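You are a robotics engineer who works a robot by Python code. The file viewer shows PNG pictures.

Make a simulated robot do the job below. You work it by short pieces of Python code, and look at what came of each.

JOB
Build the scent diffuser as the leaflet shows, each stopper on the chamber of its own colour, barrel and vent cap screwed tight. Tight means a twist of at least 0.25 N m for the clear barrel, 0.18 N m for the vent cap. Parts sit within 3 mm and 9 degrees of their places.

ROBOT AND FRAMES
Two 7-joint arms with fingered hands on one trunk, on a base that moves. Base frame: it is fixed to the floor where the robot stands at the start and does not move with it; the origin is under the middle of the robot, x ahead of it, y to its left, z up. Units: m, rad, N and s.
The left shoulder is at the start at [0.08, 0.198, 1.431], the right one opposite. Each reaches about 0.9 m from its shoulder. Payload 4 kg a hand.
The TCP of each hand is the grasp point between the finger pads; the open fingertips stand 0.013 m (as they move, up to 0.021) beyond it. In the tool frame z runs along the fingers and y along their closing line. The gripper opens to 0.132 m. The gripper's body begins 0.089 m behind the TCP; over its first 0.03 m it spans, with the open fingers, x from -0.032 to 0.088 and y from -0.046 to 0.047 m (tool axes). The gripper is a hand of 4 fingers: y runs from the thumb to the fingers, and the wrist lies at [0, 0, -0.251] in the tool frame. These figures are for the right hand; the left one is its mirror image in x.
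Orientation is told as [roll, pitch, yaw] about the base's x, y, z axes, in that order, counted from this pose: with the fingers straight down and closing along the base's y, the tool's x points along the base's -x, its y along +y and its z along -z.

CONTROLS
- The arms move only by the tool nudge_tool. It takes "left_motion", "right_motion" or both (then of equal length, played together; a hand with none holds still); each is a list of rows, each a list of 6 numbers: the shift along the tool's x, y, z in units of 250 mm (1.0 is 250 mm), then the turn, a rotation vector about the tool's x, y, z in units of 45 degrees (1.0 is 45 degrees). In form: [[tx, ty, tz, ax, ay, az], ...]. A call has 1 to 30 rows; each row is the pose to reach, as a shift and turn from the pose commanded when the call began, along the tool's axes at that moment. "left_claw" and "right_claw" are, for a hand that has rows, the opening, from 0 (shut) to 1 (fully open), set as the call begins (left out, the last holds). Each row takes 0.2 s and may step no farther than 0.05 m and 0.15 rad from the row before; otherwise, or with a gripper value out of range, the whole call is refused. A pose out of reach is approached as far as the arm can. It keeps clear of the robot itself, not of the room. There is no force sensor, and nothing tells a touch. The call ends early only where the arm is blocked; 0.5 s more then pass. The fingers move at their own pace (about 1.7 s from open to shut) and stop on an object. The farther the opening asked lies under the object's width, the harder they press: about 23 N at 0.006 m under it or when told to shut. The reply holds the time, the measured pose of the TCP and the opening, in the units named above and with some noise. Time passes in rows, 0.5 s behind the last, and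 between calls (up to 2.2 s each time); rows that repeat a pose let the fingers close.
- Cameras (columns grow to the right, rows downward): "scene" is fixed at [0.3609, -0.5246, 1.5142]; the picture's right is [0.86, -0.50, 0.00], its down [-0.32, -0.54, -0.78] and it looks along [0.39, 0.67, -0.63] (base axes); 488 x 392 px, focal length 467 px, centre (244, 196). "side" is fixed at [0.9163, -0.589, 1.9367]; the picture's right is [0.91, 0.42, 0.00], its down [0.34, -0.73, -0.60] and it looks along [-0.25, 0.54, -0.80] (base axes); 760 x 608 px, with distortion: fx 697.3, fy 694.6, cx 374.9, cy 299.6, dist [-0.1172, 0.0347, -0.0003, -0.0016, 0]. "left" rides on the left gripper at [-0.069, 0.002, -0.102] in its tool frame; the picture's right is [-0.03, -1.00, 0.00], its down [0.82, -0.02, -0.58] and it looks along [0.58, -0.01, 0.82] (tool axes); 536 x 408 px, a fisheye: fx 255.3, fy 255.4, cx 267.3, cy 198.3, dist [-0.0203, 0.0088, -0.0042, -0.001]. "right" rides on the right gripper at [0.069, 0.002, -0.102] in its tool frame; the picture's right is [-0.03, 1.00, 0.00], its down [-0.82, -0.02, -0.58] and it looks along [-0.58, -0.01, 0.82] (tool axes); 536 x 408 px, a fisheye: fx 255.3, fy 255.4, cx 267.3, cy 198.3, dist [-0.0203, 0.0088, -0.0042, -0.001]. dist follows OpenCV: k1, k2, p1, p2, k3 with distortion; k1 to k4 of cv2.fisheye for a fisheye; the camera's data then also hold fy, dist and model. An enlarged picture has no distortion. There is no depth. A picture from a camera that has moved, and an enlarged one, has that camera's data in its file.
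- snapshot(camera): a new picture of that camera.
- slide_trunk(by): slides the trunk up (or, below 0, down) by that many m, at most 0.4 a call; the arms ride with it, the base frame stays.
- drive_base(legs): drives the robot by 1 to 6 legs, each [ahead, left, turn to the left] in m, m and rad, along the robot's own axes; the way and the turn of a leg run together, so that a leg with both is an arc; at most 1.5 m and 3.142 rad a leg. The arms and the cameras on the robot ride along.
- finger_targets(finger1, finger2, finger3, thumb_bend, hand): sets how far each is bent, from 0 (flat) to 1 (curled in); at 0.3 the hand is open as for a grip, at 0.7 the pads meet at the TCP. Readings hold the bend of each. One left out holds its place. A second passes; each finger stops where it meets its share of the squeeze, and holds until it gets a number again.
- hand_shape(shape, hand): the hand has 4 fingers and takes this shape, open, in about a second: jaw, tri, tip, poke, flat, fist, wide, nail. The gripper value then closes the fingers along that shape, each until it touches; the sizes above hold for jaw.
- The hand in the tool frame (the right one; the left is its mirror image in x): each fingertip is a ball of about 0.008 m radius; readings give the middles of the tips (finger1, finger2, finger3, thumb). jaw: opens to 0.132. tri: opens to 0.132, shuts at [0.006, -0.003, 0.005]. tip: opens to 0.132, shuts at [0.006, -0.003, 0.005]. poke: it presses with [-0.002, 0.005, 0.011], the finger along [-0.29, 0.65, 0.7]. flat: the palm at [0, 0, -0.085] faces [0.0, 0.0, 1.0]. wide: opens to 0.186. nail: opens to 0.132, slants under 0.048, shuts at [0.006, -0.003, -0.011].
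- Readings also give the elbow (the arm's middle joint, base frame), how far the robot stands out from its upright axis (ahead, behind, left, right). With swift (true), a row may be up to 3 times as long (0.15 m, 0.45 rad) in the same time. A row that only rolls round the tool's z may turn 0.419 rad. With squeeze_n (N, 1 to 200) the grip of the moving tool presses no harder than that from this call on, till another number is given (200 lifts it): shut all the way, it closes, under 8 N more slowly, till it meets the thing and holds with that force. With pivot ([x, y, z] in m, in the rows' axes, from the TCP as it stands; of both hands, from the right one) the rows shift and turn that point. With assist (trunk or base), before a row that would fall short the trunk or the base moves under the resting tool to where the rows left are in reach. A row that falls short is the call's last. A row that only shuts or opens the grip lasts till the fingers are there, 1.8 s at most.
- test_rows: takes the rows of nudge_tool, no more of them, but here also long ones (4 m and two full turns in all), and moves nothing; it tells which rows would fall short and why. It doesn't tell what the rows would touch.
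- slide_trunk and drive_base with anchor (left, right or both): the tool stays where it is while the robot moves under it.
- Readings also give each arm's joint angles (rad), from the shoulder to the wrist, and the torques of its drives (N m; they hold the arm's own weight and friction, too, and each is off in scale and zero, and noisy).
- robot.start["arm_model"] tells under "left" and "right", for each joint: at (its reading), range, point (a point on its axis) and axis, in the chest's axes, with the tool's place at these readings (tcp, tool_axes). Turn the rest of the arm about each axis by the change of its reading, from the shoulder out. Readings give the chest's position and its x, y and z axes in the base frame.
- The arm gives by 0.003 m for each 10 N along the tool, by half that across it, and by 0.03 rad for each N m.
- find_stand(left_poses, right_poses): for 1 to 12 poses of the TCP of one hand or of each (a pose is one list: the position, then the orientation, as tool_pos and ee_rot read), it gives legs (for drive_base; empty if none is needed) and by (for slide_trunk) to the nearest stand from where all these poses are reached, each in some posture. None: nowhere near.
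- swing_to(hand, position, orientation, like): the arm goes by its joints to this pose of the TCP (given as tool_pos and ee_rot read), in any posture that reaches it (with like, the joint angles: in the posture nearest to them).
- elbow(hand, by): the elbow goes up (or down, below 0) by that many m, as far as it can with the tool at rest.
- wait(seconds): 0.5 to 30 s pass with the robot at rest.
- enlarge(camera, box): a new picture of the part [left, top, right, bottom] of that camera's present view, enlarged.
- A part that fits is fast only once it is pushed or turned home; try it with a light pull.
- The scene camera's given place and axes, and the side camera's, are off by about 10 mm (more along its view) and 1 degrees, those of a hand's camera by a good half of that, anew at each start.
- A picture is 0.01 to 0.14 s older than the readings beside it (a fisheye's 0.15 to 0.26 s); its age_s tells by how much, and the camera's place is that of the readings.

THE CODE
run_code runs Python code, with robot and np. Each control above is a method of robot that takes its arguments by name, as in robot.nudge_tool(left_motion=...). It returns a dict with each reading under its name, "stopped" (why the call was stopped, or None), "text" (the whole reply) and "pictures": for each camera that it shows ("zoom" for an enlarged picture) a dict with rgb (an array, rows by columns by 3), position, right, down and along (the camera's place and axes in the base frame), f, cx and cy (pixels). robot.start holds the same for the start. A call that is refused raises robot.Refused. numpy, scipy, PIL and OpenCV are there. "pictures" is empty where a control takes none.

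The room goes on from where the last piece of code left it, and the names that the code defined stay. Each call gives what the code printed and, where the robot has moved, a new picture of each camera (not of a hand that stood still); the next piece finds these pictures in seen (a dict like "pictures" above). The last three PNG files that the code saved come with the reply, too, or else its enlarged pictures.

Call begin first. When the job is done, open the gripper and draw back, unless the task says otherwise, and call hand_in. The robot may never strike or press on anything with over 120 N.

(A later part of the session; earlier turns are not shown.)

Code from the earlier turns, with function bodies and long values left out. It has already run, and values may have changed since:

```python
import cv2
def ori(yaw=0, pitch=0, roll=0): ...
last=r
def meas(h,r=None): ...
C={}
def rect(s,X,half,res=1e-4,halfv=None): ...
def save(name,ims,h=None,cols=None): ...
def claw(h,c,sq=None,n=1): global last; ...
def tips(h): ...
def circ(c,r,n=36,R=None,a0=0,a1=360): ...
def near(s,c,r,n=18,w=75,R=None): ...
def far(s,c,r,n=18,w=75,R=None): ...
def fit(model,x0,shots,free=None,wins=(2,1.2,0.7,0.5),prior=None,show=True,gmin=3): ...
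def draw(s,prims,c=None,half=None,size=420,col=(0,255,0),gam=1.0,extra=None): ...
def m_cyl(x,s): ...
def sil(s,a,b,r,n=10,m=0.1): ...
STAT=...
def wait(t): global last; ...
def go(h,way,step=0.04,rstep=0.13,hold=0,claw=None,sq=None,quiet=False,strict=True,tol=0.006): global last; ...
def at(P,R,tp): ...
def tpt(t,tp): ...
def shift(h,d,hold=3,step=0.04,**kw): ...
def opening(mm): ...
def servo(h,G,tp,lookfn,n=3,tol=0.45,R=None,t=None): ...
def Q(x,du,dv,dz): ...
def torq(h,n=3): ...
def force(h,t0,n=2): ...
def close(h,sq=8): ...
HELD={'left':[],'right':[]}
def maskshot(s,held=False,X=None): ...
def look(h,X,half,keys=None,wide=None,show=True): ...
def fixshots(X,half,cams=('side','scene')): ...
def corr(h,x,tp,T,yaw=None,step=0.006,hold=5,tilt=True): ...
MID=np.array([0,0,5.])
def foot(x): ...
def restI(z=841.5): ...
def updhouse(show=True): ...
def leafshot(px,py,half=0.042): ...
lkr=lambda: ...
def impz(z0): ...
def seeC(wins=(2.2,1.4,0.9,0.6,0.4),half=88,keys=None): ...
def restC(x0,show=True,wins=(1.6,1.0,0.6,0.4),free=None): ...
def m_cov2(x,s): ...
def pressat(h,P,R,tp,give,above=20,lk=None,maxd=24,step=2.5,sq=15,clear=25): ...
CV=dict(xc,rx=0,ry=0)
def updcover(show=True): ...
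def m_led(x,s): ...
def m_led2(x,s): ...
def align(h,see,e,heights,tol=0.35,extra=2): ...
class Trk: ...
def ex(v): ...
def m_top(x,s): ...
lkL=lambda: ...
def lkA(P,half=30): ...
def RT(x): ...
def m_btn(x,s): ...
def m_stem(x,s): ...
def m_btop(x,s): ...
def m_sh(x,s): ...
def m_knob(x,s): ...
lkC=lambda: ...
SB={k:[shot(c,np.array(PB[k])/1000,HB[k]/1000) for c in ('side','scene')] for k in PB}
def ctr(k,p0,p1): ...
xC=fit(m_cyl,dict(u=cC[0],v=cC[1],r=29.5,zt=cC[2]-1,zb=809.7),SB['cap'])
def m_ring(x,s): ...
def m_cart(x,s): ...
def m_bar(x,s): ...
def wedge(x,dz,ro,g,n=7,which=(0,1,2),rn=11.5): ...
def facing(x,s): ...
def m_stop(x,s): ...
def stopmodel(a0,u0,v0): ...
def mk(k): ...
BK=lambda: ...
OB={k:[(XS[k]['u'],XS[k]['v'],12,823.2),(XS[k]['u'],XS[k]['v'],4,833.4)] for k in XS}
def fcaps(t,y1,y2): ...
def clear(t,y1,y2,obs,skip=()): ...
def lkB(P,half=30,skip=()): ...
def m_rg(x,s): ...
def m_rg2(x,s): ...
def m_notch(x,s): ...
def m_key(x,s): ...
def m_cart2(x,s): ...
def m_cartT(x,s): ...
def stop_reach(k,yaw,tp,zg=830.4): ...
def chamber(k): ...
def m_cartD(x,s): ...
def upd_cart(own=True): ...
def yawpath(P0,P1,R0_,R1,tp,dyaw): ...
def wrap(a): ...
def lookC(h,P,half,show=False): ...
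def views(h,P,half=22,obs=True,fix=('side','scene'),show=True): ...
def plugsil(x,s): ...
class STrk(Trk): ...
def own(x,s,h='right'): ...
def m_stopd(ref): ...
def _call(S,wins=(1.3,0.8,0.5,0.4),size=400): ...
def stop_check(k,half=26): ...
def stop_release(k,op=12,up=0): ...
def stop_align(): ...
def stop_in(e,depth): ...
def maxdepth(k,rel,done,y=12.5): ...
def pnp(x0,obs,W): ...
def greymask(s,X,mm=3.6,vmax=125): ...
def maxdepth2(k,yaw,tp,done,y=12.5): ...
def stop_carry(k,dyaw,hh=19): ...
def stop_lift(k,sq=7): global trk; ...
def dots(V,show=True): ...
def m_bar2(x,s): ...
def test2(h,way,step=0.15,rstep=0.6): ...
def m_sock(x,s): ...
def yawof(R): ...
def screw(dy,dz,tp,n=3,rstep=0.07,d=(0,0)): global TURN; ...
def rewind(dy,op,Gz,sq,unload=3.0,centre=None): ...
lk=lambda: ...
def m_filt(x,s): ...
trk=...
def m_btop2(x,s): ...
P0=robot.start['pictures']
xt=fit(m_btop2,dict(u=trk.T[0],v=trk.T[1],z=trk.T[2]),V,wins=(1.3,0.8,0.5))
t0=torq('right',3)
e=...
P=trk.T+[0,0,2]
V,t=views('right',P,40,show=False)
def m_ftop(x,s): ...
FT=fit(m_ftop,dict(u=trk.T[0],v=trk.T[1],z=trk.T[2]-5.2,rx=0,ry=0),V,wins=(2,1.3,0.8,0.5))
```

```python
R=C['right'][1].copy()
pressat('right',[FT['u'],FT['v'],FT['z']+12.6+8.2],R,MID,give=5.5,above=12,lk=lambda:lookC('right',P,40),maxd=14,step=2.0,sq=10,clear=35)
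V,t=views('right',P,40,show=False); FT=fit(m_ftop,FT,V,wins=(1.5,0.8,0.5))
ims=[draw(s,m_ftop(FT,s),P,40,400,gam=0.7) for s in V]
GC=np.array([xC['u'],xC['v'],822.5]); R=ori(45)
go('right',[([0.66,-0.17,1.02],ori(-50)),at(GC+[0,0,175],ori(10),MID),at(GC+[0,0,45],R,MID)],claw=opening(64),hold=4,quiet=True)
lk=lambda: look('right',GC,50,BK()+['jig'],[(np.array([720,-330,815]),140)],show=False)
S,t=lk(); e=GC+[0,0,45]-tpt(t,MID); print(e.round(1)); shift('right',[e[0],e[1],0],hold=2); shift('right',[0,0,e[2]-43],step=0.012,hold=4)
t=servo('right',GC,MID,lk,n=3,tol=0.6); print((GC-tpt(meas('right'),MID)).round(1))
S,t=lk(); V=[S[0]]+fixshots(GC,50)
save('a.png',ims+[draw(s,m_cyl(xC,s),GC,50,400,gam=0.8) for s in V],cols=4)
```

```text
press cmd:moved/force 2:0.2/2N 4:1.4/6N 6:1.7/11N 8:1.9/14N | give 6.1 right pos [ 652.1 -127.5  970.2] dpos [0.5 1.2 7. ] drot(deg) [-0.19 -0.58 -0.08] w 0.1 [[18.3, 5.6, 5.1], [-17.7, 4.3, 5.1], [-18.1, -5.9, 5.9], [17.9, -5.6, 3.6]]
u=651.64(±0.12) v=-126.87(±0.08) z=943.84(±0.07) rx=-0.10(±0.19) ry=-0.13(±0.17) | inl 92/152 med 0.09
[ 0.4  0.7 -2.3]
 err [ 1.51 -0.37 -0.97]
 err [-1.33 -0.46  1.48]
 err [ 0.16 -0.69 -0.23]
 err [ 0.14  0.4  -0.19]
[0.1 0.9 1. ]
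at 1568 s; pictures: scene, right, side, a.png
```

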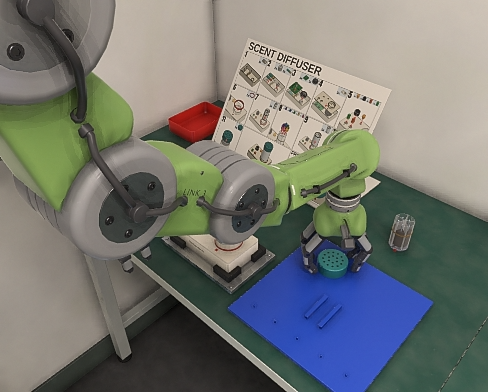

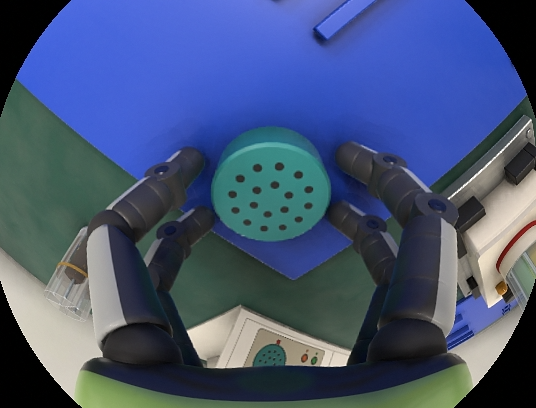

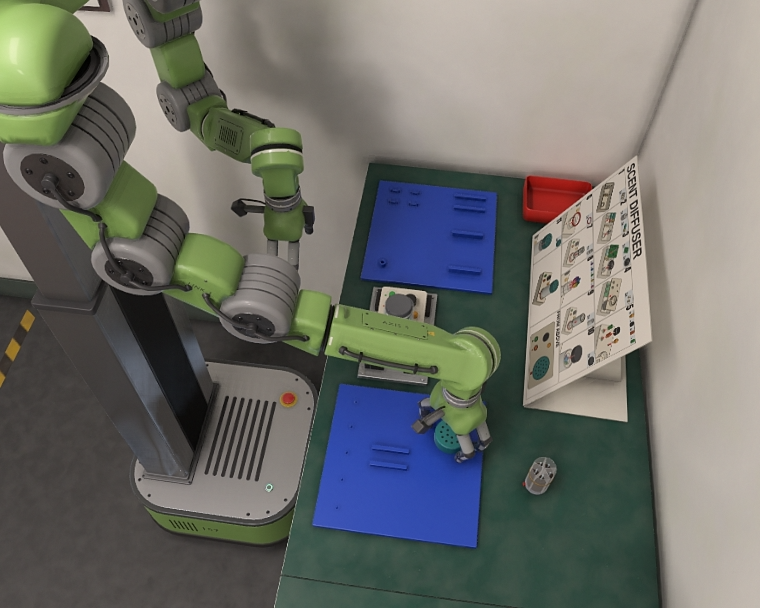

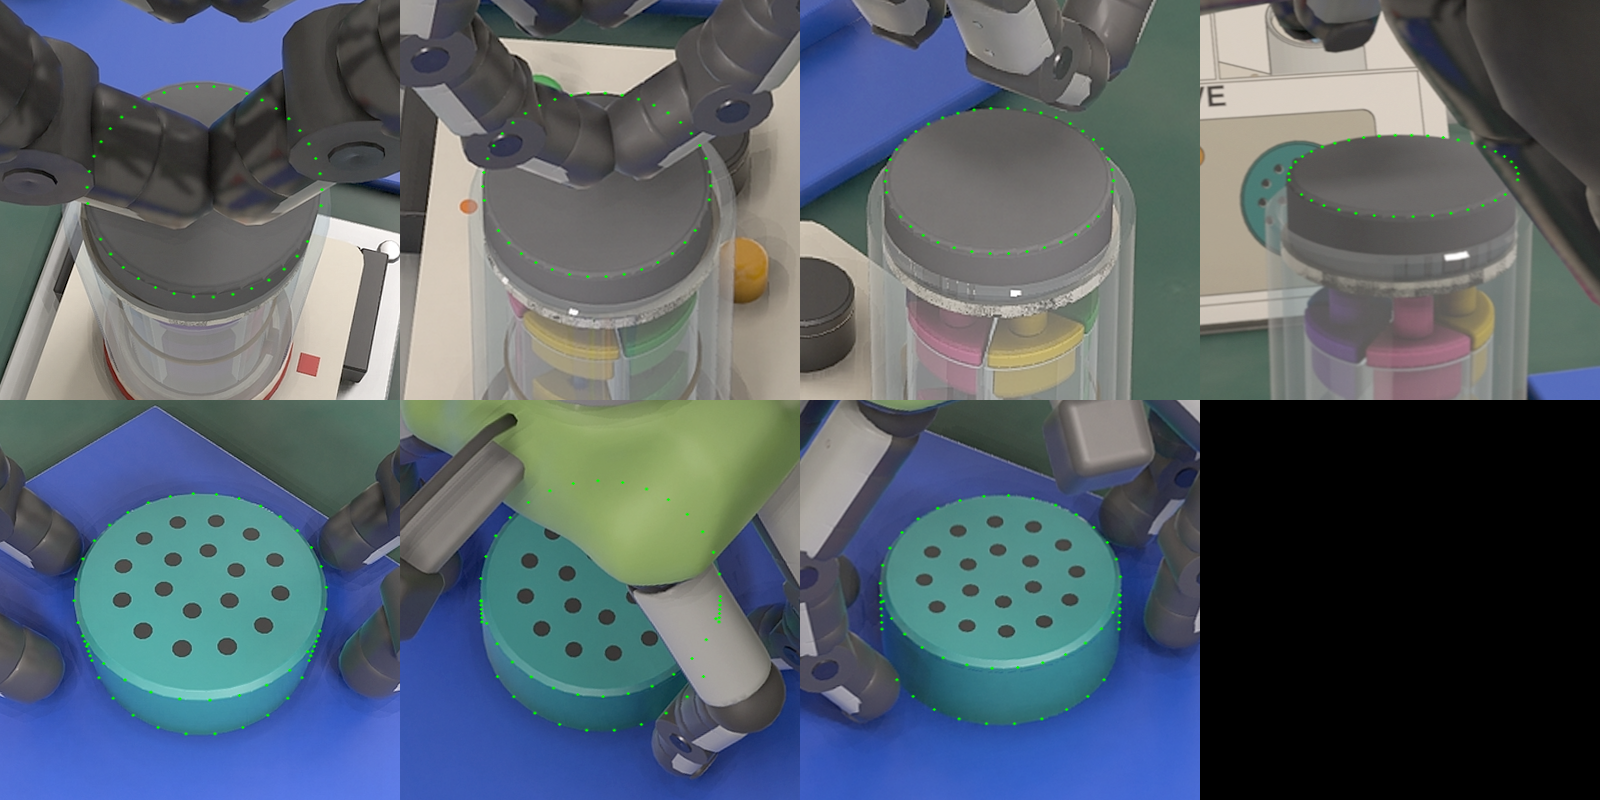

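```python
s=SB['cap'][0]; im,du,dv=rect(s,np.array([xC['u'],xC['v'],831.4])/1000,0.028,1e-4)
g=im.astype(float); m=((g[...,1]<100)).astype(np.uint8); n_,lab,st,cen=cv2.connectedComponentsWithStats(m)
D=[(-(c[1]-280)*0.1,-(c[0]-280)*0.1) for c,a in zip(cen,st[:,4]) if 800<a<2500]; D=np.array(D); rr=np.hypot(*D.T); print(len(D),rr.round(1),np.degrees(np.arctan2(D[:,1],D[:,0])).round(0))
def m_cap(x,s):
    x=own(x,s); R=RT(x)
    P=[far(s,Q(x,0,0,20.2),29.86,24,90,R),near(s,Q(x,0,0,20.2),29.86,20,70,R),near(s,Q(x,0,0,-0.1),29.86,24,75,R)]+sil(s,Q(x,0,0,1),Q(x,0,0,19),29.86,5,0.1)
    if s.cam!='left': P+=[circ(Q(x,d[0],d[1],21.7),2.15,6,R) for d in D]
    return P
close('right',12); del STAT['B_cap']; del OB['cap']
S,t=lk(); V=[S[0]]+fixshots(GC,50)
xc=fit(m_cap,dict(u=xC['u'],v=xC['v'],z=809.7,rx=0,ry=0,a=0),V,wins=(2,1.3,0.8,0.5))
trk=STrk('right',m_cap,xc,t,(0,0,0),trk.T,half=46,mid=8,free=('u','v','z','rx','ry','a'),prior=dict(rx=1.5,ry=1.5,a=3)); trk.ref={}; trk.A=0; trk.grey=True
print(trk.tp,tips('right'))
HELD['right']=[(trk.tp+[dx,dy,-10],trk.tp+[-dx,-dy,-10],13) for dx,dy in((20,0),(0,20),(14,14),(14,-14))]
tp=trk.tp
way=[at([767,-298,990],ori(45),tp),at([710,-215,990],ori(120),tp),at(trk.T+[0,0,42],ori(198),tp),at(trk.T+[0,0,26],ori(198),tp)]
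r=test2('right',way+[at(trk.T+[0,0,-5],ori(198),tp),at(trk.T+[0,0,-5],ori(100),tp),at(trk.T+[0,0,-5],ori(0),tp),at(trk.T+[0,0,-5],ori(-100),tp)]); print(r)
if 'every row' in r:
    shift('right',[0,0,15],step=0.005,hold=0); go('right',way,step=0.025,hold=5,quiet=True)
    V,t=views('right',trk.T,40,show=True)
    for s in V: maskshot(s,True)
    def m_bt3(x,s):
        c=lambda z:[x['u'],x['v'],948.2+z]
        return sil(s,c(-30),c(-1),26.92,8,0.05)+[near(s,c(0),26.92,14,70),near(s,c(-8.7),23.94,14,60)]
    xt=fit(m_bt3,dict(u=trk.T[0],v=trk.T[1]),V[1:],wins=(1.3,0.8,0.5)); F=updcover(); print(Q(CV,-0.05,-35.94,0))
    save('b.png',[draw(s,m_bt3(xt,s),trk.T,40,400,gam=0.8) for s in V])
    e=trk(wins=(2,1.3,0.8,0.5))
```

```text
18 [19.  19.  19.  18.9 19.   9.   9.  18.9  8.9  9.  19.   8.9  8.9 18.9 19.  18.9 18.9 18.9] [   2.  -28.   32.  -58.   62.  -28.   32.  -88.  -88.   92.   92. -148.  152. -118.  122. -148.  152. -178.]
closed 0.0442 [[17.5, 29.9, 5.1], [-18.2, 30.0, 4.8], [-18.2, -30.3, 4.8], [19.1, -30.2, 4.8]]
u=767.26(±0.07) v=-298.62(±0.08) z=810.22(±0.08) rx=0.19(±0.17) ry=-0.16(±0.15) a=-1.02(±0.17) | inl 326/558 med 0.11
[-0.6481  0.9632 17.1449] [[17.5, 29.9, 5.1], [-18.2, 30.0, 4.8], [-18.2, -30.3, 4.8], [19.1, -30.2, 4.8]]
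every row is in reach
right fingertips at the last pose, as now bent (base frame): [[0.686, 0.098, 0.955], [0.691, 0.063, 0.955], [0.631, 0.055, 0.955], [0.626, 0.092, 0.955]]
loc right [ 653.1 -122.7  992.1] -cmd [0.5 2.6 0.8] [ 0.02 -0.11 -0.07] -meas [0.2 1.4 0.2] [ 0.05 -0.03  0.05] inl 347/770
u=652.60(±0.06) v=-126.39(±0.07) | inl 79/132 med 0.12
u=653.20(±0.04) v=-90.27(±0.05) a=-0.99(±0.05) | inl 182/302 med 0.09
[ 652.5341 -126.2009  851.2847]
tip-target [ 0.31  3.74 27.19] tilt -0.1 -0.4 dyaw 152.2 inhand [-0.3  0.3 16.9] own [ 0.2 -0.3 -0.2] give [0.1 3.  1. ]
at 1580 s; pictures: scene, right, side, b.png, a.png
```

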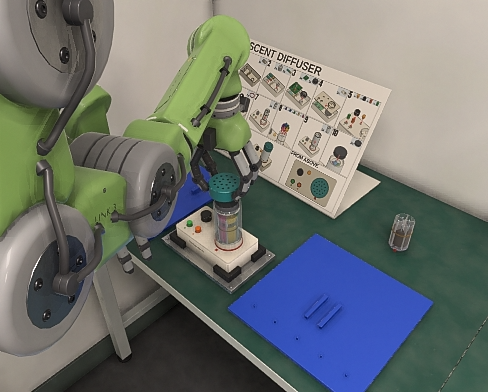

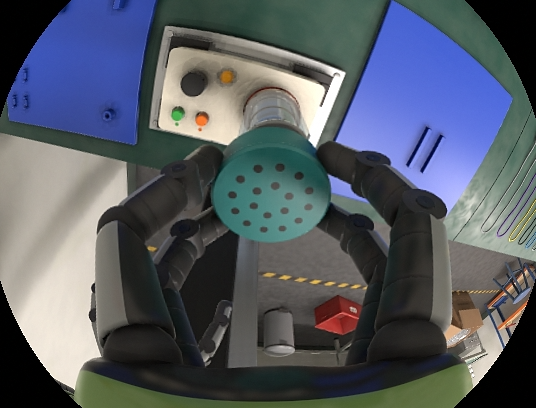

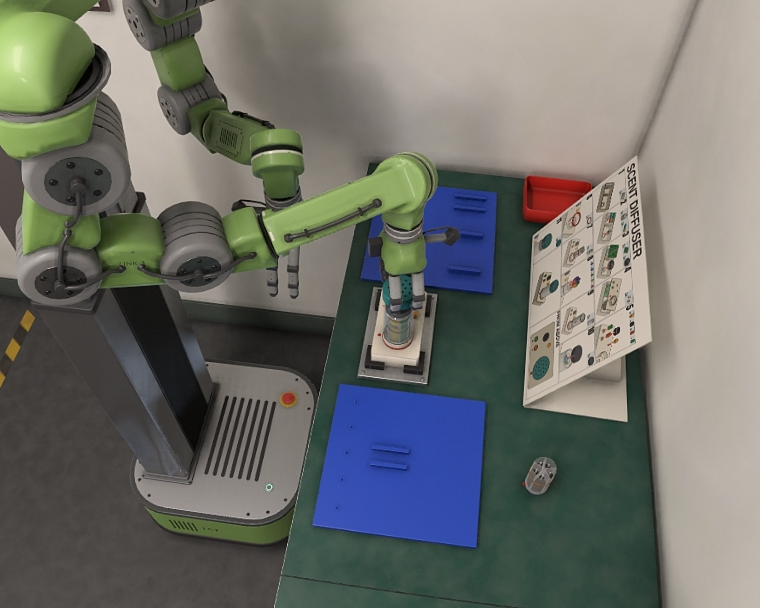

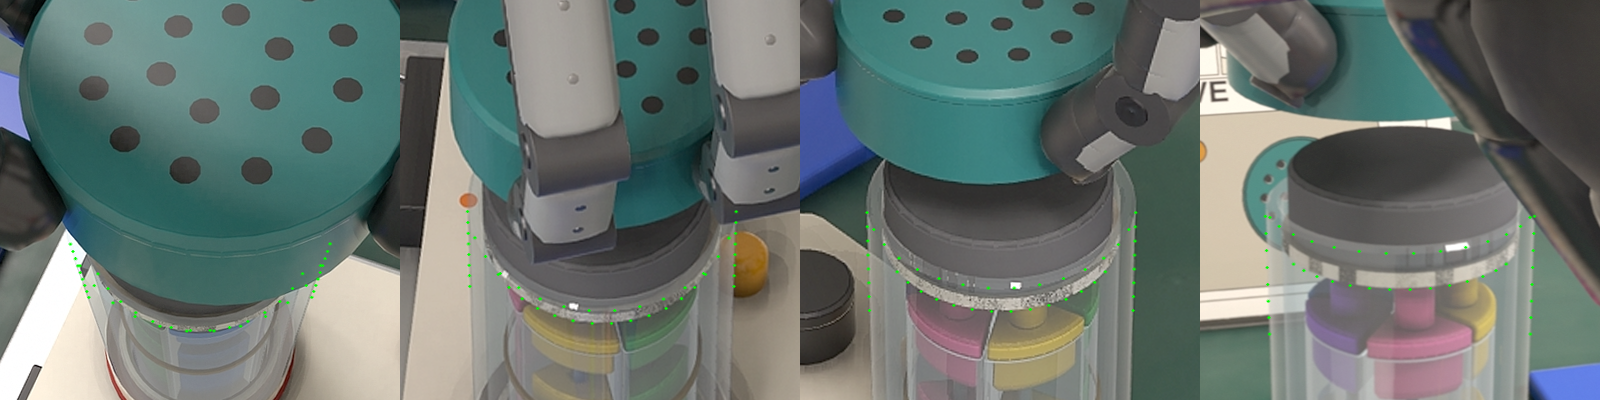

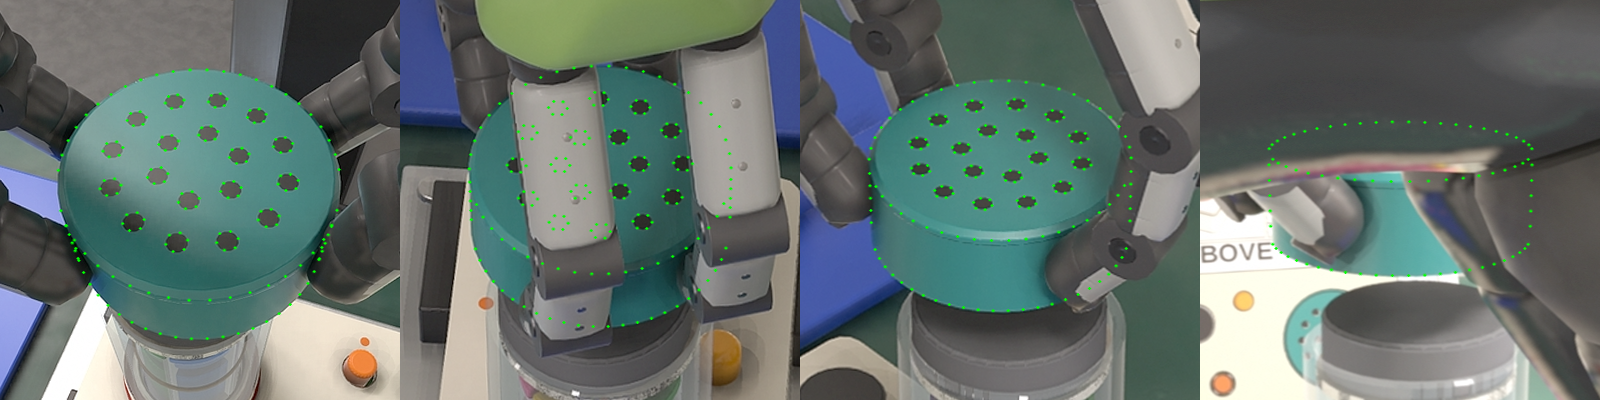

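```python
greymask.__defaults__=(6.0,125)
trk.T=np.array([652.5,-126.33,948.2])
corr('right',trk.x,trk.tp,trk.T+[0,0,13]); e=trk()
e=align('right',trk,e,[6,2.4],tol=0.3,extra=2)
t0=torq('right',4)
for i in range(7):
    shift('right',[-e[0]*0.5,-e[1]*0.5,-e[2]-1.2] if i==0 else [0,0,-1.8],step=0.001,hold=4); fz=force('right',t0); print(fz.round(2)); e=trk()
    if fz[2]<-3.5: break
```

```text
tip-target [ 0.77 -0.7  12.09] tilt 0.3 0.3 dyaw 152.3 inhand [-0.3  0.2 17. ] own [-0.1  0.1  0. ] give [1.  2.2 0.2]
tip-target [0.06 0.39 4.73] tilt 0.4 0.2 dyaw 152.3 inhand [-0.3  0.2 17.1] own [-0.1  0.   0.1] give [ 0.8  2.8 -1.1]
tip-target [-0.42 -0.58  3.21] tilt 0.2 -0.0 dyaw 152.4 inhand [-0.3  0.2 17. ] own [-0.   0.   0.1] give [ 0.4  2.  -0.4]
tip-target [-0.58 -0.64  1.96] tilt 0.1 -0.1 dyaw 152.4 inhand [-0.3  0.2 16.9] own [-0.1 -0.2  0.2] give [-0.1  1.6 -0.6]
tip-target [ 0.33 -0.42  2.38] tilt 0.2 0.0 dyaw 152.4 inhand [-0.3  0.2 16.9] own [-0.1  0.1  0.1] give [0.4 1.3 0.1]
[ 0.33  0.18 -0.67  0.02  0.01 -0.05]
tip-target [-0.2  -0.13 -1.37] tilt 0.2 0.1 dyaw 152.5 inhand [-0.3  0.3 16.9] own [-0.   0.   0.4] give [ 0.   1.5 -0.1]
[-0.2   1.15 -0.31 -0.16  0.07 -0.03]
tip-target [-0.44  0.2  -3.01] tilt 0.2 0.1 dyaw 152.6 inhand [-0.3  0.3 16.9] own [ 0.1 -0.1  0.1] give [-0.2  1.8  0.1]
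[-1.54  0.71 -0.24  0.09 -0.11 -0.08]
tip-target [-0.74  0.12 -4.2 ] tilt 0.0 -0.3 dyaw 152.6 inhand [-0.2  0.4 16.9] own [-0.  -0.  -0.6] give [-0.7  1.8  0.7]
[-1.98 -0.44 -3.39  0.09  0.1  -0.04]
tip-target [-0.48  0.14 -4.48] tilt 0.1 -0.1 dyaw 152.7 inhand [-0.3  0.4 16.6] own [ 0.1 -0.3 -0.6] give [-0.4  1.8  2. ]
[ 0.81  0.04 -7.46  0.03  0.09 -0.  ]
tip-target [-0.09  0.06 -4.45] tilt 0.1 -0.0 dyaw 152.7 inhand [-0.3  0.4 16.3] own [ 0.4 -0.1 -0.1] give [0.1 1.8 3.5]
at 1603 s; pictures: scene, right, side, a.png
```

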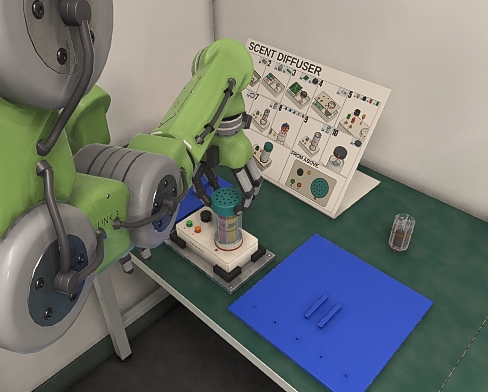

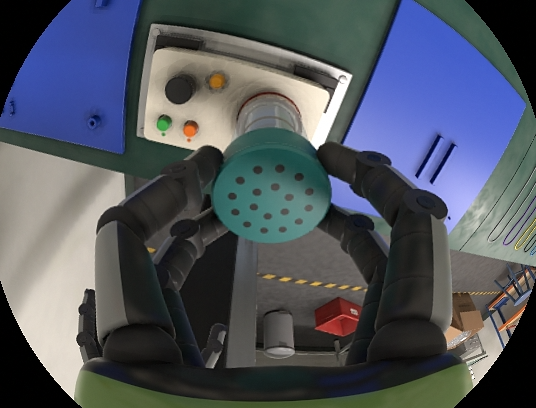

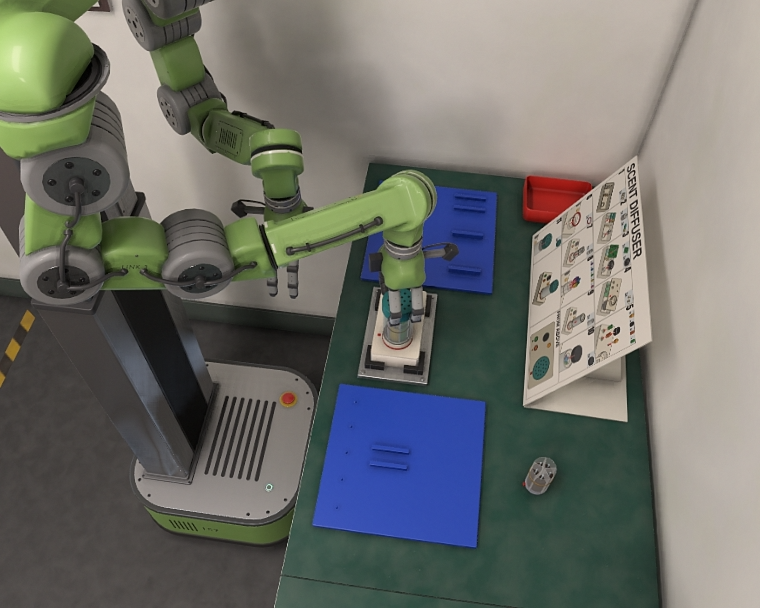

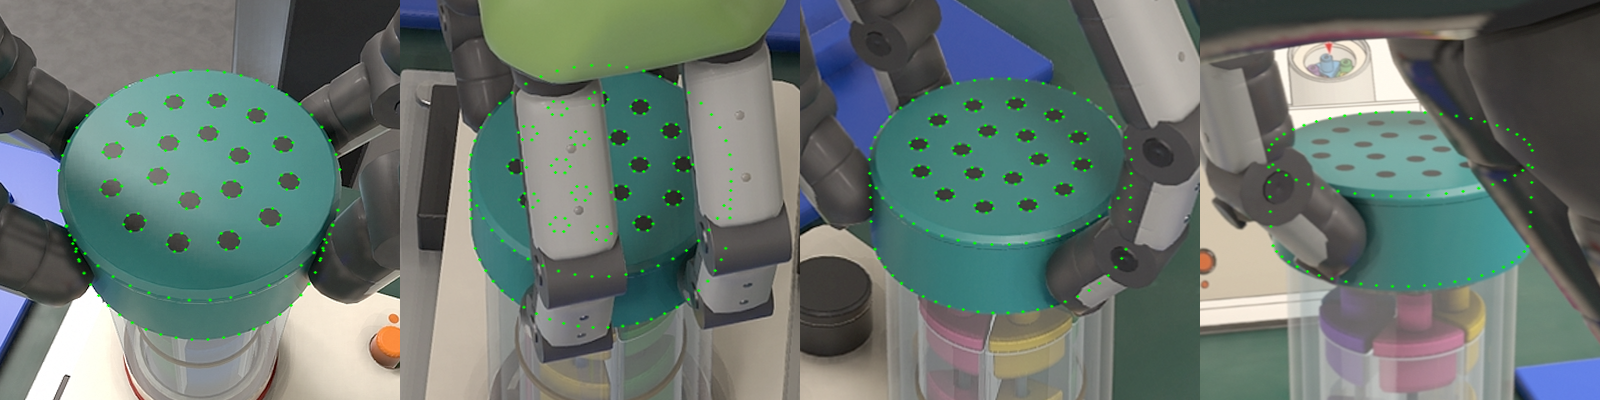

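```python
TURN=0; tpb=trk.tp.copy(); print(t0[6])
tq=screw(-25,0.6,tpb,n=2); e=trk()
for i in range(11):
    tq=screw(-25,-0.2,tpb,n=2)
    if i%3==1 or abs(tq)>0.13: e=trk()
    if abs(tq)>0.13: break
print(yawof(C['right'][1]),last['right_joint angles'])
```

```text
0.052500000000000005
turn -25 q7 torque 0.057 lag 0.25 F [-0.9 -0.8 -5. ] dpos [0.2 1.3 2.9] z 960.0 w 45.0
tip-target [-0.31 -0.12 -4.53] tilt 0.1 -0.0 dyaw 128.3 inhand [-0.3  0.3 16.4] own [ 0.4 -0.  -0.2] give [-0.1  1.5  2.9]
turn -50 q7 torque 0.048 lag 0.37 F [ 1.5  0.9 -6.1] dpos [0.4 1.6 2.9] z 959.8 w 44.9
turn -75 q7 torque 0.067 lag 0.27 F [ 2.4  0.5 -8.1] dpos [-0.1  1.2  2.9] z 959.6 w 44.9
tip-target [ 0.08 -0.01 -5.05] tilt -0.1 -0.2 dyaw 78.4 inhand [-0.5  0.4 16.3] own [-0.2 -0.3  0.2] give [0.3 1.7 2.7]
turn -100 q7 torque 0.037 lag 0.35 F [ 0.8  0.1 -6.4] dpos [-0.2  1.1  3. ] z 959.5 w 44.9
turn -125 q7 torque 0.027 lag 0.09 F [ 0.7 -0.2 -8.5] dpos [-0.6  1.   1.9] z 958.2 w 44.9
turn -150 q7 torque 0.072 lag 0.28 F [ 3.6 -0.1 -8.6] dpos [-0.   1.   1.9] z 958.0 w 44.9
tip-target [ 0.23 -0.32 -5.7 ] tilt -0.0 -0.0 dyaw 3.8 inhand [-0.3  0.4 16.1] own [ 0.3  0.7 -0.4] give [0.4 1.3 2.5]
turn -175 q7 torque 0.023 lag 0.01 F [ 0.3  0.6 -4.8] dpos [-0.4  1.3  2.1] z 958.0 w 44.9
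turn -200 q7 torque 0.032 lag 0.03 F [ 0.9  0.2 -9.1] dpos [0.5 0.9 2.2] z 957.9 w 44.8
turn -225 q7 torque 0.033 lag 0.16 F [ 2.5  0.3 -7.6] dpos [0.6 0.7 2.3] z 957.8 w 44.3
tip-target [-0.36 -0.35 -6.2 ] tilt 0.1 0.0 dyaw -71.2 inhand [-0.2  0.4 16.1] own [ 0.6  0.6 -0.3] give [-0.1  1.3  2.5]
turn -250 q7 torque 0.072 lag 0.12 F [ 1.8  0.6 -8.2] dpos [0.5 0.5 2.2] z 957.5 w 44.7
turn -275 q7 torque 0.003 lag 0.08 F [ 0.8  1.4 -6. ] dpos [0.3 0.5 2.3] z 957.4 w 44.9
turn -300 q7 torque 0.088 lag 0.39 F [ 4.7  3.2 -8.8] dpos [0.5 1.6 1.5] z 956.4 w 44.9
tip-target [-0.15 -0.16 -6.81] tilt -0.0 0.1 dyaw -145.5 inhand [-0.4  0.3 16. ] own [0.6 0.5 0.5] give [0.1 1.6 2.4]
-101.99971763617424 [-0.45, -0.065, 0.567, 1.442, 2.128, 2.536, 2.784]
at 1639 s; pictures: scene, right, side, a.png
```

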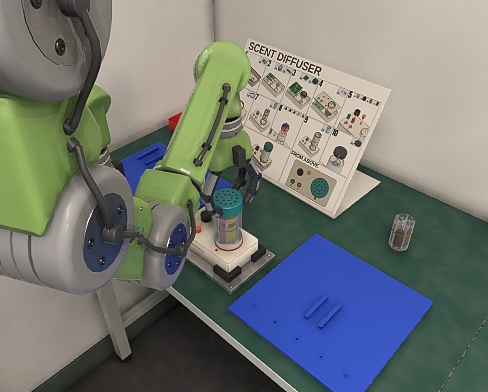

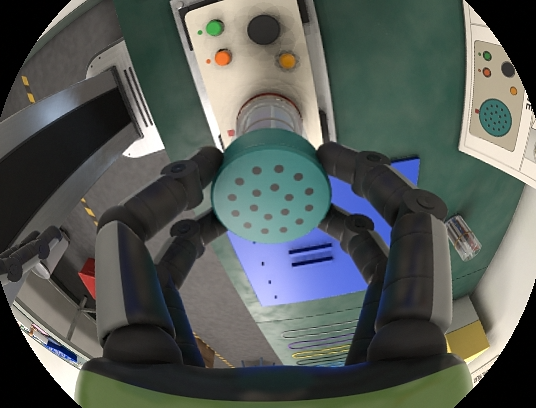

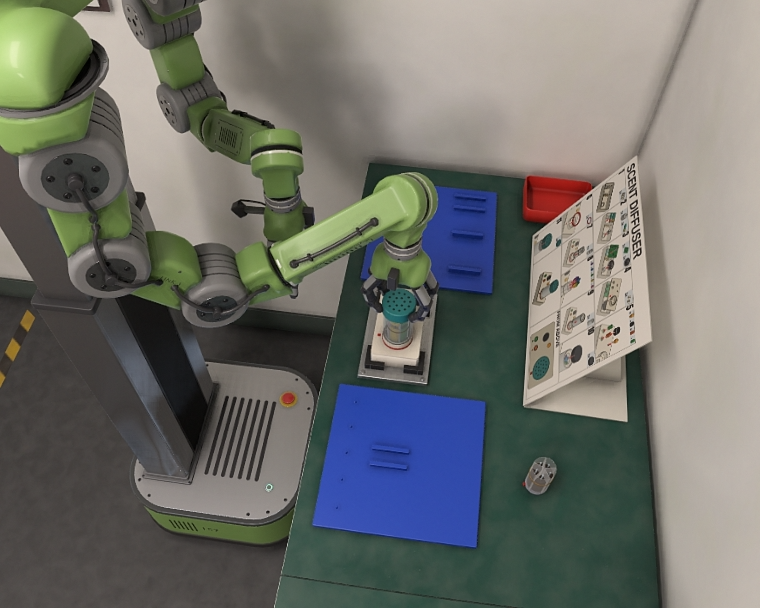

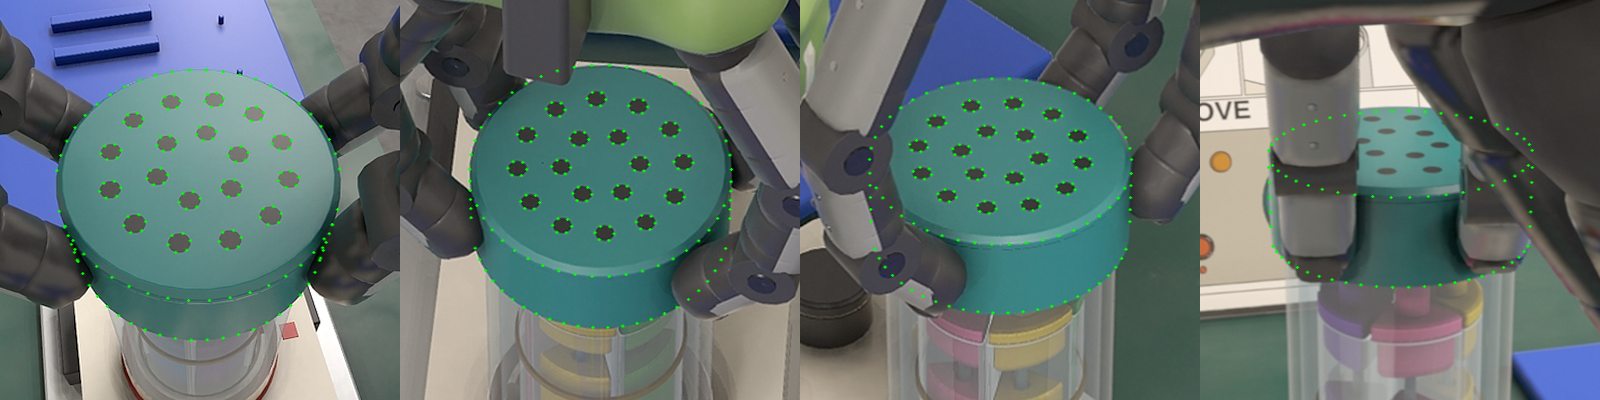

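```python
c=Q(trk.x,0,0,0)
t0=rewind(300,66,c[2]+12,11,unload=2.5,centre=c[:2])
V,t=views('right',c+[0,0,8],46,show=False); trk.keep(dict(trk.x),t); e=trk(); tpb=trk.tp.copy(); print(t0[6])
tq=screw(-15,-1.5,tpb,n=2); base=[tq]
for i in range(19):
    tq=screw(-15,-0.125,tpb,n=2,rstep=0.05)
    if i%5==4: e=trk()
    if tq-np.median(base)>0.085: break
    base.append(tq)
e=trk(); print(np.median(base),yawof(C['right'][1]),last['right_joint angles'])
```

```text
err [-0.14 -0.21  1.5 ]
 err [-0.37  0.06 -1.11]
 err [1.02 0.53 0.65]
 err [-0.52 -0.64  0.21]
closed 0.044 [[18.0, 29.6, 5.5], [-17.9, 30.5, 4.3], [-17.8, -29.7, 4.9], [19.1, -29.8, 4.5]]
tip-target [-0.   -0.04 -6.82] tilt 0.0 -0.1 dyaw -146.7 inhand [-0.2  0.4 16.2] own [-0.  -0.1 -0.3] give [ 0.1  1.3 -0.9]
0.04
turn -315 q7 torque 0.050 lag -0.01 F [ 1.7 -0.4 -1.4] dpos [-0.2 -0.  -0.6] z 956.4 w 44.0
turn -330 q7 torque 0.035 lag -0.02 F [ 1.5 -0.7 -0.7] dpos [-0.1  0.3  0.2] z 957.1 w 43.7
turn -345 q7 torque 0.065 lag 0.30 F [ 1.7 -0.9  0.9] dpos [-0.5  0.3  0.2] z 956.9 w 44.9
turn -360 q7 torque 0.075 lag 0.23 F [-0.8 -2.5 -1.8] dpos [-1.4  0.2 -0.5] z 956.1 w 44.8
turn -375 q7 torque 0.040 lag 0.33 F [ 1.8 -1.   0.1] dpos [-1.2  0.4 -0.4] z 956.1 w 44.7
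turn -390 q7 torque 0.065 lag 0.21 F [ 3.  -2.3 -1.9] dpos [-0.3  0.7  0.1] z 956.5 w 44.7
tip-target [ 0.23 -0.49 -7.64] tilt 0.0 0.1 dyaw 123.6 inhand [-0.5  0.3 15.9] own [0.  0.1 0.2] give [0.4 0.5 0.1]
turn -405 q7 torque 0.045 lag 0.20 F [ 2.8 -1.1  0.4] dpos [0.2 1.  0.3] z 956.5 w 44.7
turn -420 q7 torque 0.040 lag 0.07 F [-1.1  0.1 -2.6] dpos [-1.   1.4  0.1] z 956.2 w 44.8
turn -435 q7 torque 0.065 lag 0.23 F [ 1.5 -0.4 -2.4] dpos [-0.9  1.6  0.1] z 956.1 w 44.8
turn -450 q7 torque 0.060 lag 0.10 F [ 1.2 -0.9 -0.4] dpos [-1.   1.3  0.3] z 956.2 w 44.8
turn -465 q7 torque 0.065 lag 0.15 F [1.1 0.2 0.3] dpos [-0.9  1.6  0.4] z 956.1 w 44.8
tip-target [-0.13 -0.35 -8.21] tilt -0.1 0.0 dyaw 48.4 inhand [-0.4  0.2 15.9] own [ 0.4  0.6 -0.2] give [-0.3  1.   0.2]
turn -480 q7 torque 0.005 lag 0.08 F [-0.2  1.4 -3. ] dpos [-1.1  1.1 -0.7] z 954.9 w 43.7
turn -495 q7 torque 0.060 lag 0.18 F [ 0.9 -2.  -2.3] dpos [-1.1  0.7 -0.7] z 954.8 w 43.3
turn -510 q7 torque 0.050 lag -0.06 F [ 2.  -1.5 -3.1] dpos [-0.8  0.5 -0.9] z 954.5 w 44.5
turn -525 q7 torque 0.090 lag 0.10 F [ 1.2  1.7 -0.5] dpos [-0.9  0.9 -0.7] z 954.5 w 44.5
turn -540 q7 torque 0.015 lag 0.03 F [ 2.9 -0.1 -0.4] dpos [-0.5  0.5 -0.7] z 954.4 w 44.3
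tip-target [-0.27 -0.34 -8.87] tilt 0.0 0.0 dyaw -27.2 inhand [-0.1  0.5 15.9] own [0.6 0.7 0.1] give [-0.3  0.9  0.1]
turn -555 q7 torque 0.035 lag -0.04 F [ 2.1  1.4 -0.9] dpos [-0.7  0.4 -1.4] z 953.6 w 44.3
turn -570 q7 torque 0.030 lag 0.07 F [ 2.6  2.3 -0.8] dpos [-0.5  0.1 -1.5] z 953.4 w 44.3
turn -585 q7 torque 0.055 lag 0.29 F [ 1.8  1.4 -1.2] dpos [-0.6  0.  -1.5] z 953.2 w 44.3
turn -600 q7 torque 0.020 lag 0.04 F [ 2.   1.7 -1. ] dpos [-0.8  0.3 -1.4] z 953.2 w 44.3
tip-target [-0.49  0.1  -9.17] tilt -0.1 -0.1 dyaw -87.3 inhand [-0.2  0.5 15.9] own [ 0.5  0.1 -0.1] give [-0.5  1.6  0.3]
0.049999999999999996 -101.99971763617413 [-0.454, -0.017, 0.466, 1.496, 2.114, 2.548, 2.784]
at 1711 s; pictures: scene, side, a.png
```

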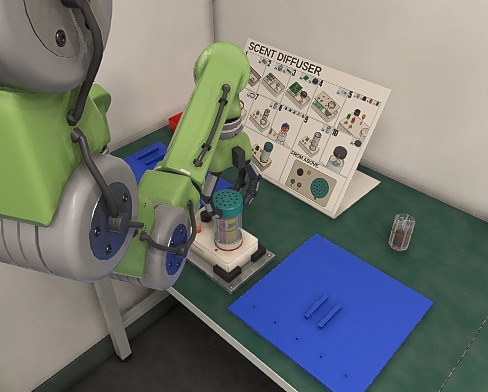

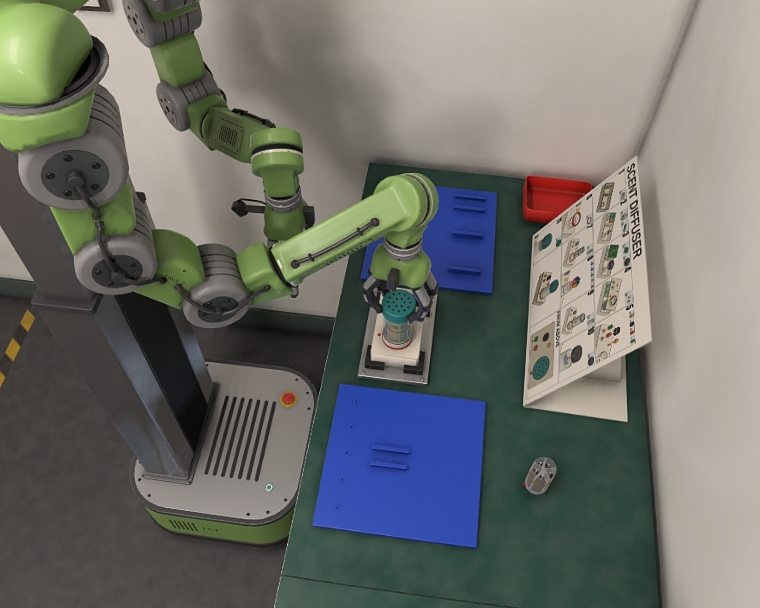

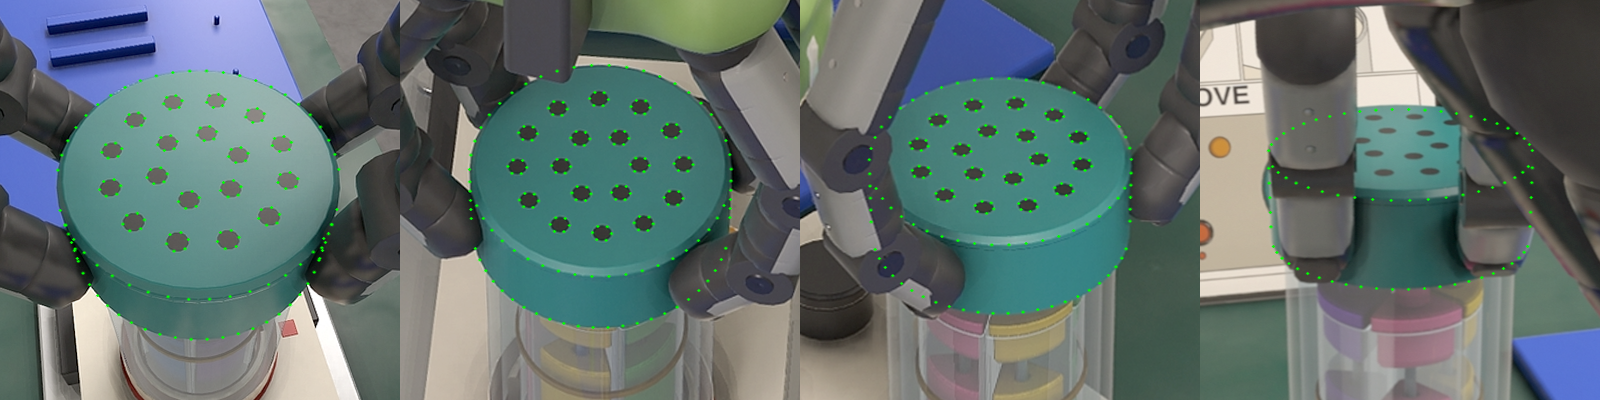

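```python
c=Q(trk.x,0,0,0)
t0=rewind(240,66,c[2]+12,11,unload=0.5,centre=c[:2])
V,t=views('right',c+[0,0,8],46,show=False); trk.keep(dict(trk.x),t); e=trk(); tpb=trk.tp.copy(); print(t0[6])
tq=screw(-15,-1.5,tpb,n=3); base=[tq]
for i in range(24):
    big=TURN>-670
    tq=screw(-15 if big else -7,-0.125 if big else -0.06,tpb,n=3,rstep=0.05)
    if tq-np.median(base)>0.085: break
    base.append(tq)
e=trk(); b0=np.median(base); print(b0,yawof(C['right'][1]),last['right_joint angles'])
```

```text
err [-0.08  0.4   0.99]
 err [ 0.32 -0.08  0.6 ]
 err [-0.4  -0.01 -0.19]
closed 0.0448 [[17.5, 30.0, 4.5], [-18.4, 29.6, 5.0], [-17.6, -29.4, 4.5], [19.5, -30.0, 4.8]]
tip-target [-0.26  0.15 -9.11] tilt -0.1 -0.2 dyaw -87.7 inhand [-0.3  0.2 17.3] own [-0.   0.6 -0.6] give [ 0.2  0.6 -0.3]
0.07666666666666667
turn -615 q7 torque -0.000 lag -0.01 F [-1.4  0.9 -1.1] dpos [0.3 0.5 1.2] z 956.4 w 45.1
turn -630 q7 torque -0.037 lag 0.32 F [ 0.3 -0.3 -1.6] dpos [0.6 0.6 1.1] z 956.2 w 45.2
turn -645 q7 torque -0.027 lag 0.25 F [-1.1  0.3  1. ] dpos [0.5 0.4 1.5] z 956.4 w 45.0
turn -660 q7 torque 0.027 lag 0.01 F [-1.4  0.7 -1.9] dpos [0.3 0.5 1.2] z 956.0 w 45.0
turn -675 q7 torque 0.027 lag 0.34 F [ 1.2 -0.7  0.3] dpos [0.8 0.2 1.4] z 956.1 w 45.0
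turn -682 q7 torque -0.017 lag 0.18 F [-1.6  1.6 -2.5] dpos [-0.5  1.6  1.1] z 955.7 w 44.8
turn -689 q7 torque 0.003 lag 0.25 F [-1.4  1.3 -2.2] dpos [-0.5  1.7  1. ] z 955.6 w 45.0
turn -696 q7 torque 0.053 lag -0.08 F [ 0.4  1.2 -4.4] dpos [-0.2  1.7  1. ] z 955.5 w 44.9
turn -703 q7 torque 0.053 lag -0.02 F [ 0.3 -0.3 -4.1] dpos [-0.1  1.3  0.8] z 955.3 w 44.9
turn -710 q7 torque 0.083 lag 0.39 F [-2.6 -0.9 -2.4] dpos [-0.5  1.2  1.1] z 955.5 w 44.9
turn -717 q7 torque 0.210 lag 0.29 F [-0.5  1.5 -0.9] dpos [-0.4  1.4  1.4] z 955.7 w 44.9
tip-target [-0.51  0.06 -9.95] tilt -0.1 -0.1 dyaw 157.7 inhand [-0.7 -0.2 17.2] own [-0.2  0.3  0.5] give [-0.4  0.9  1.2]
0.014999999999999993 21.00028236382592 [-0.456, -0.216, 0.859, 1.211, 2.257, 2.353, 0.778]
at 1760 s; pictures: scene, right, side, a.png
```

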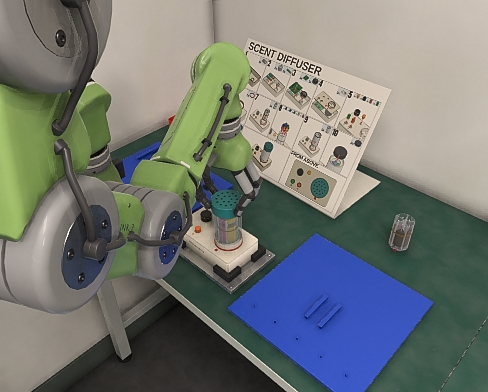

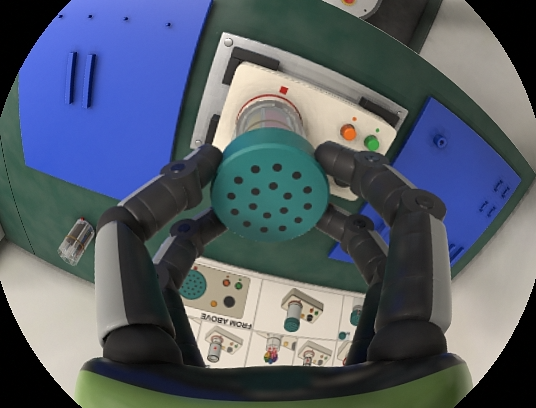

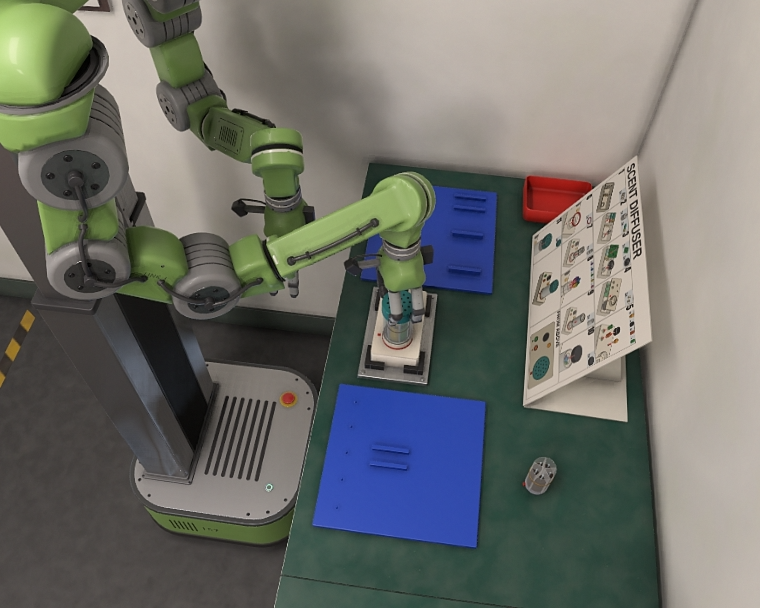

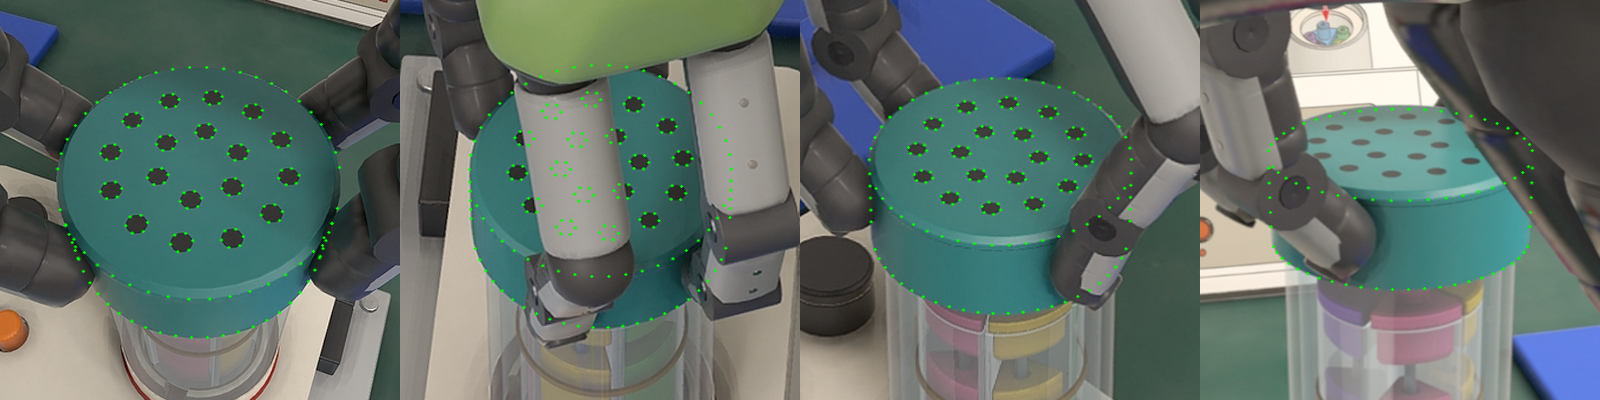

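```python
for i in range(6):
    tq=screw(-4,-0.03,tpb,n=5,rstep=0.03); e=trk()
    if tq-b0>0.34: break
```

```text
turn -721 q7 torque 0.217 lag 0.33 F [-0.4 -0.3 -2. ] dpos [0.1 1.3 1.1] z 955.4 w 44.9
tip-target [ -0.19  -0.03 -10.14] tilt -0.1 0.1 dyaw 154.0 inhand [-0.6  0.  17.1] own [-0.2  0.3  0.6] give [0.1 0.7 0.9]
turn -725 q7 torque 0.231 lag 0.55 F [ 1.   0.6 -2.5] dpos [-0.9  0.9  0.2] z 954.5 w 44.9
tip-target [ -0.17   0.08 -10.23] tilt 0.1 0.2 dyaw 150.4 inhand [-0.4  0.  17. ] own [-0.4  0.   0.1] give [0.2 0.7 0.7]
turn -729 q7 torque 0.289 lag 0.72 F [-1.5  0.3 -3. ] dpos [-1.1  0.8  1. ] z 955.2 w 44.3
tip-target [ -0.77  -0.07 -10.02] tilt 0.0 -0.1 dyaw 147.0 inhand [-0.7 -0.  17. ] own [-0.1  0.4  0.5] give [-0.6  0.6  0.9]
turn -733 q7 torque 0.385 lag 0.93 F [ 0.5  1.3 -4.1] dpos [-0.3  0.1  0.2] z 954.4 w 44.3
tip-target [ -0.19   0.03 -10.24] tilt 0.1 0.1 dyaw 143.4 inhand [-0.5  0.  16.9] own [-0.3  0.3  0.5] give [0.2 0.7 0.7]
at 1774 s; pictures: scene, right, side, a.png
```

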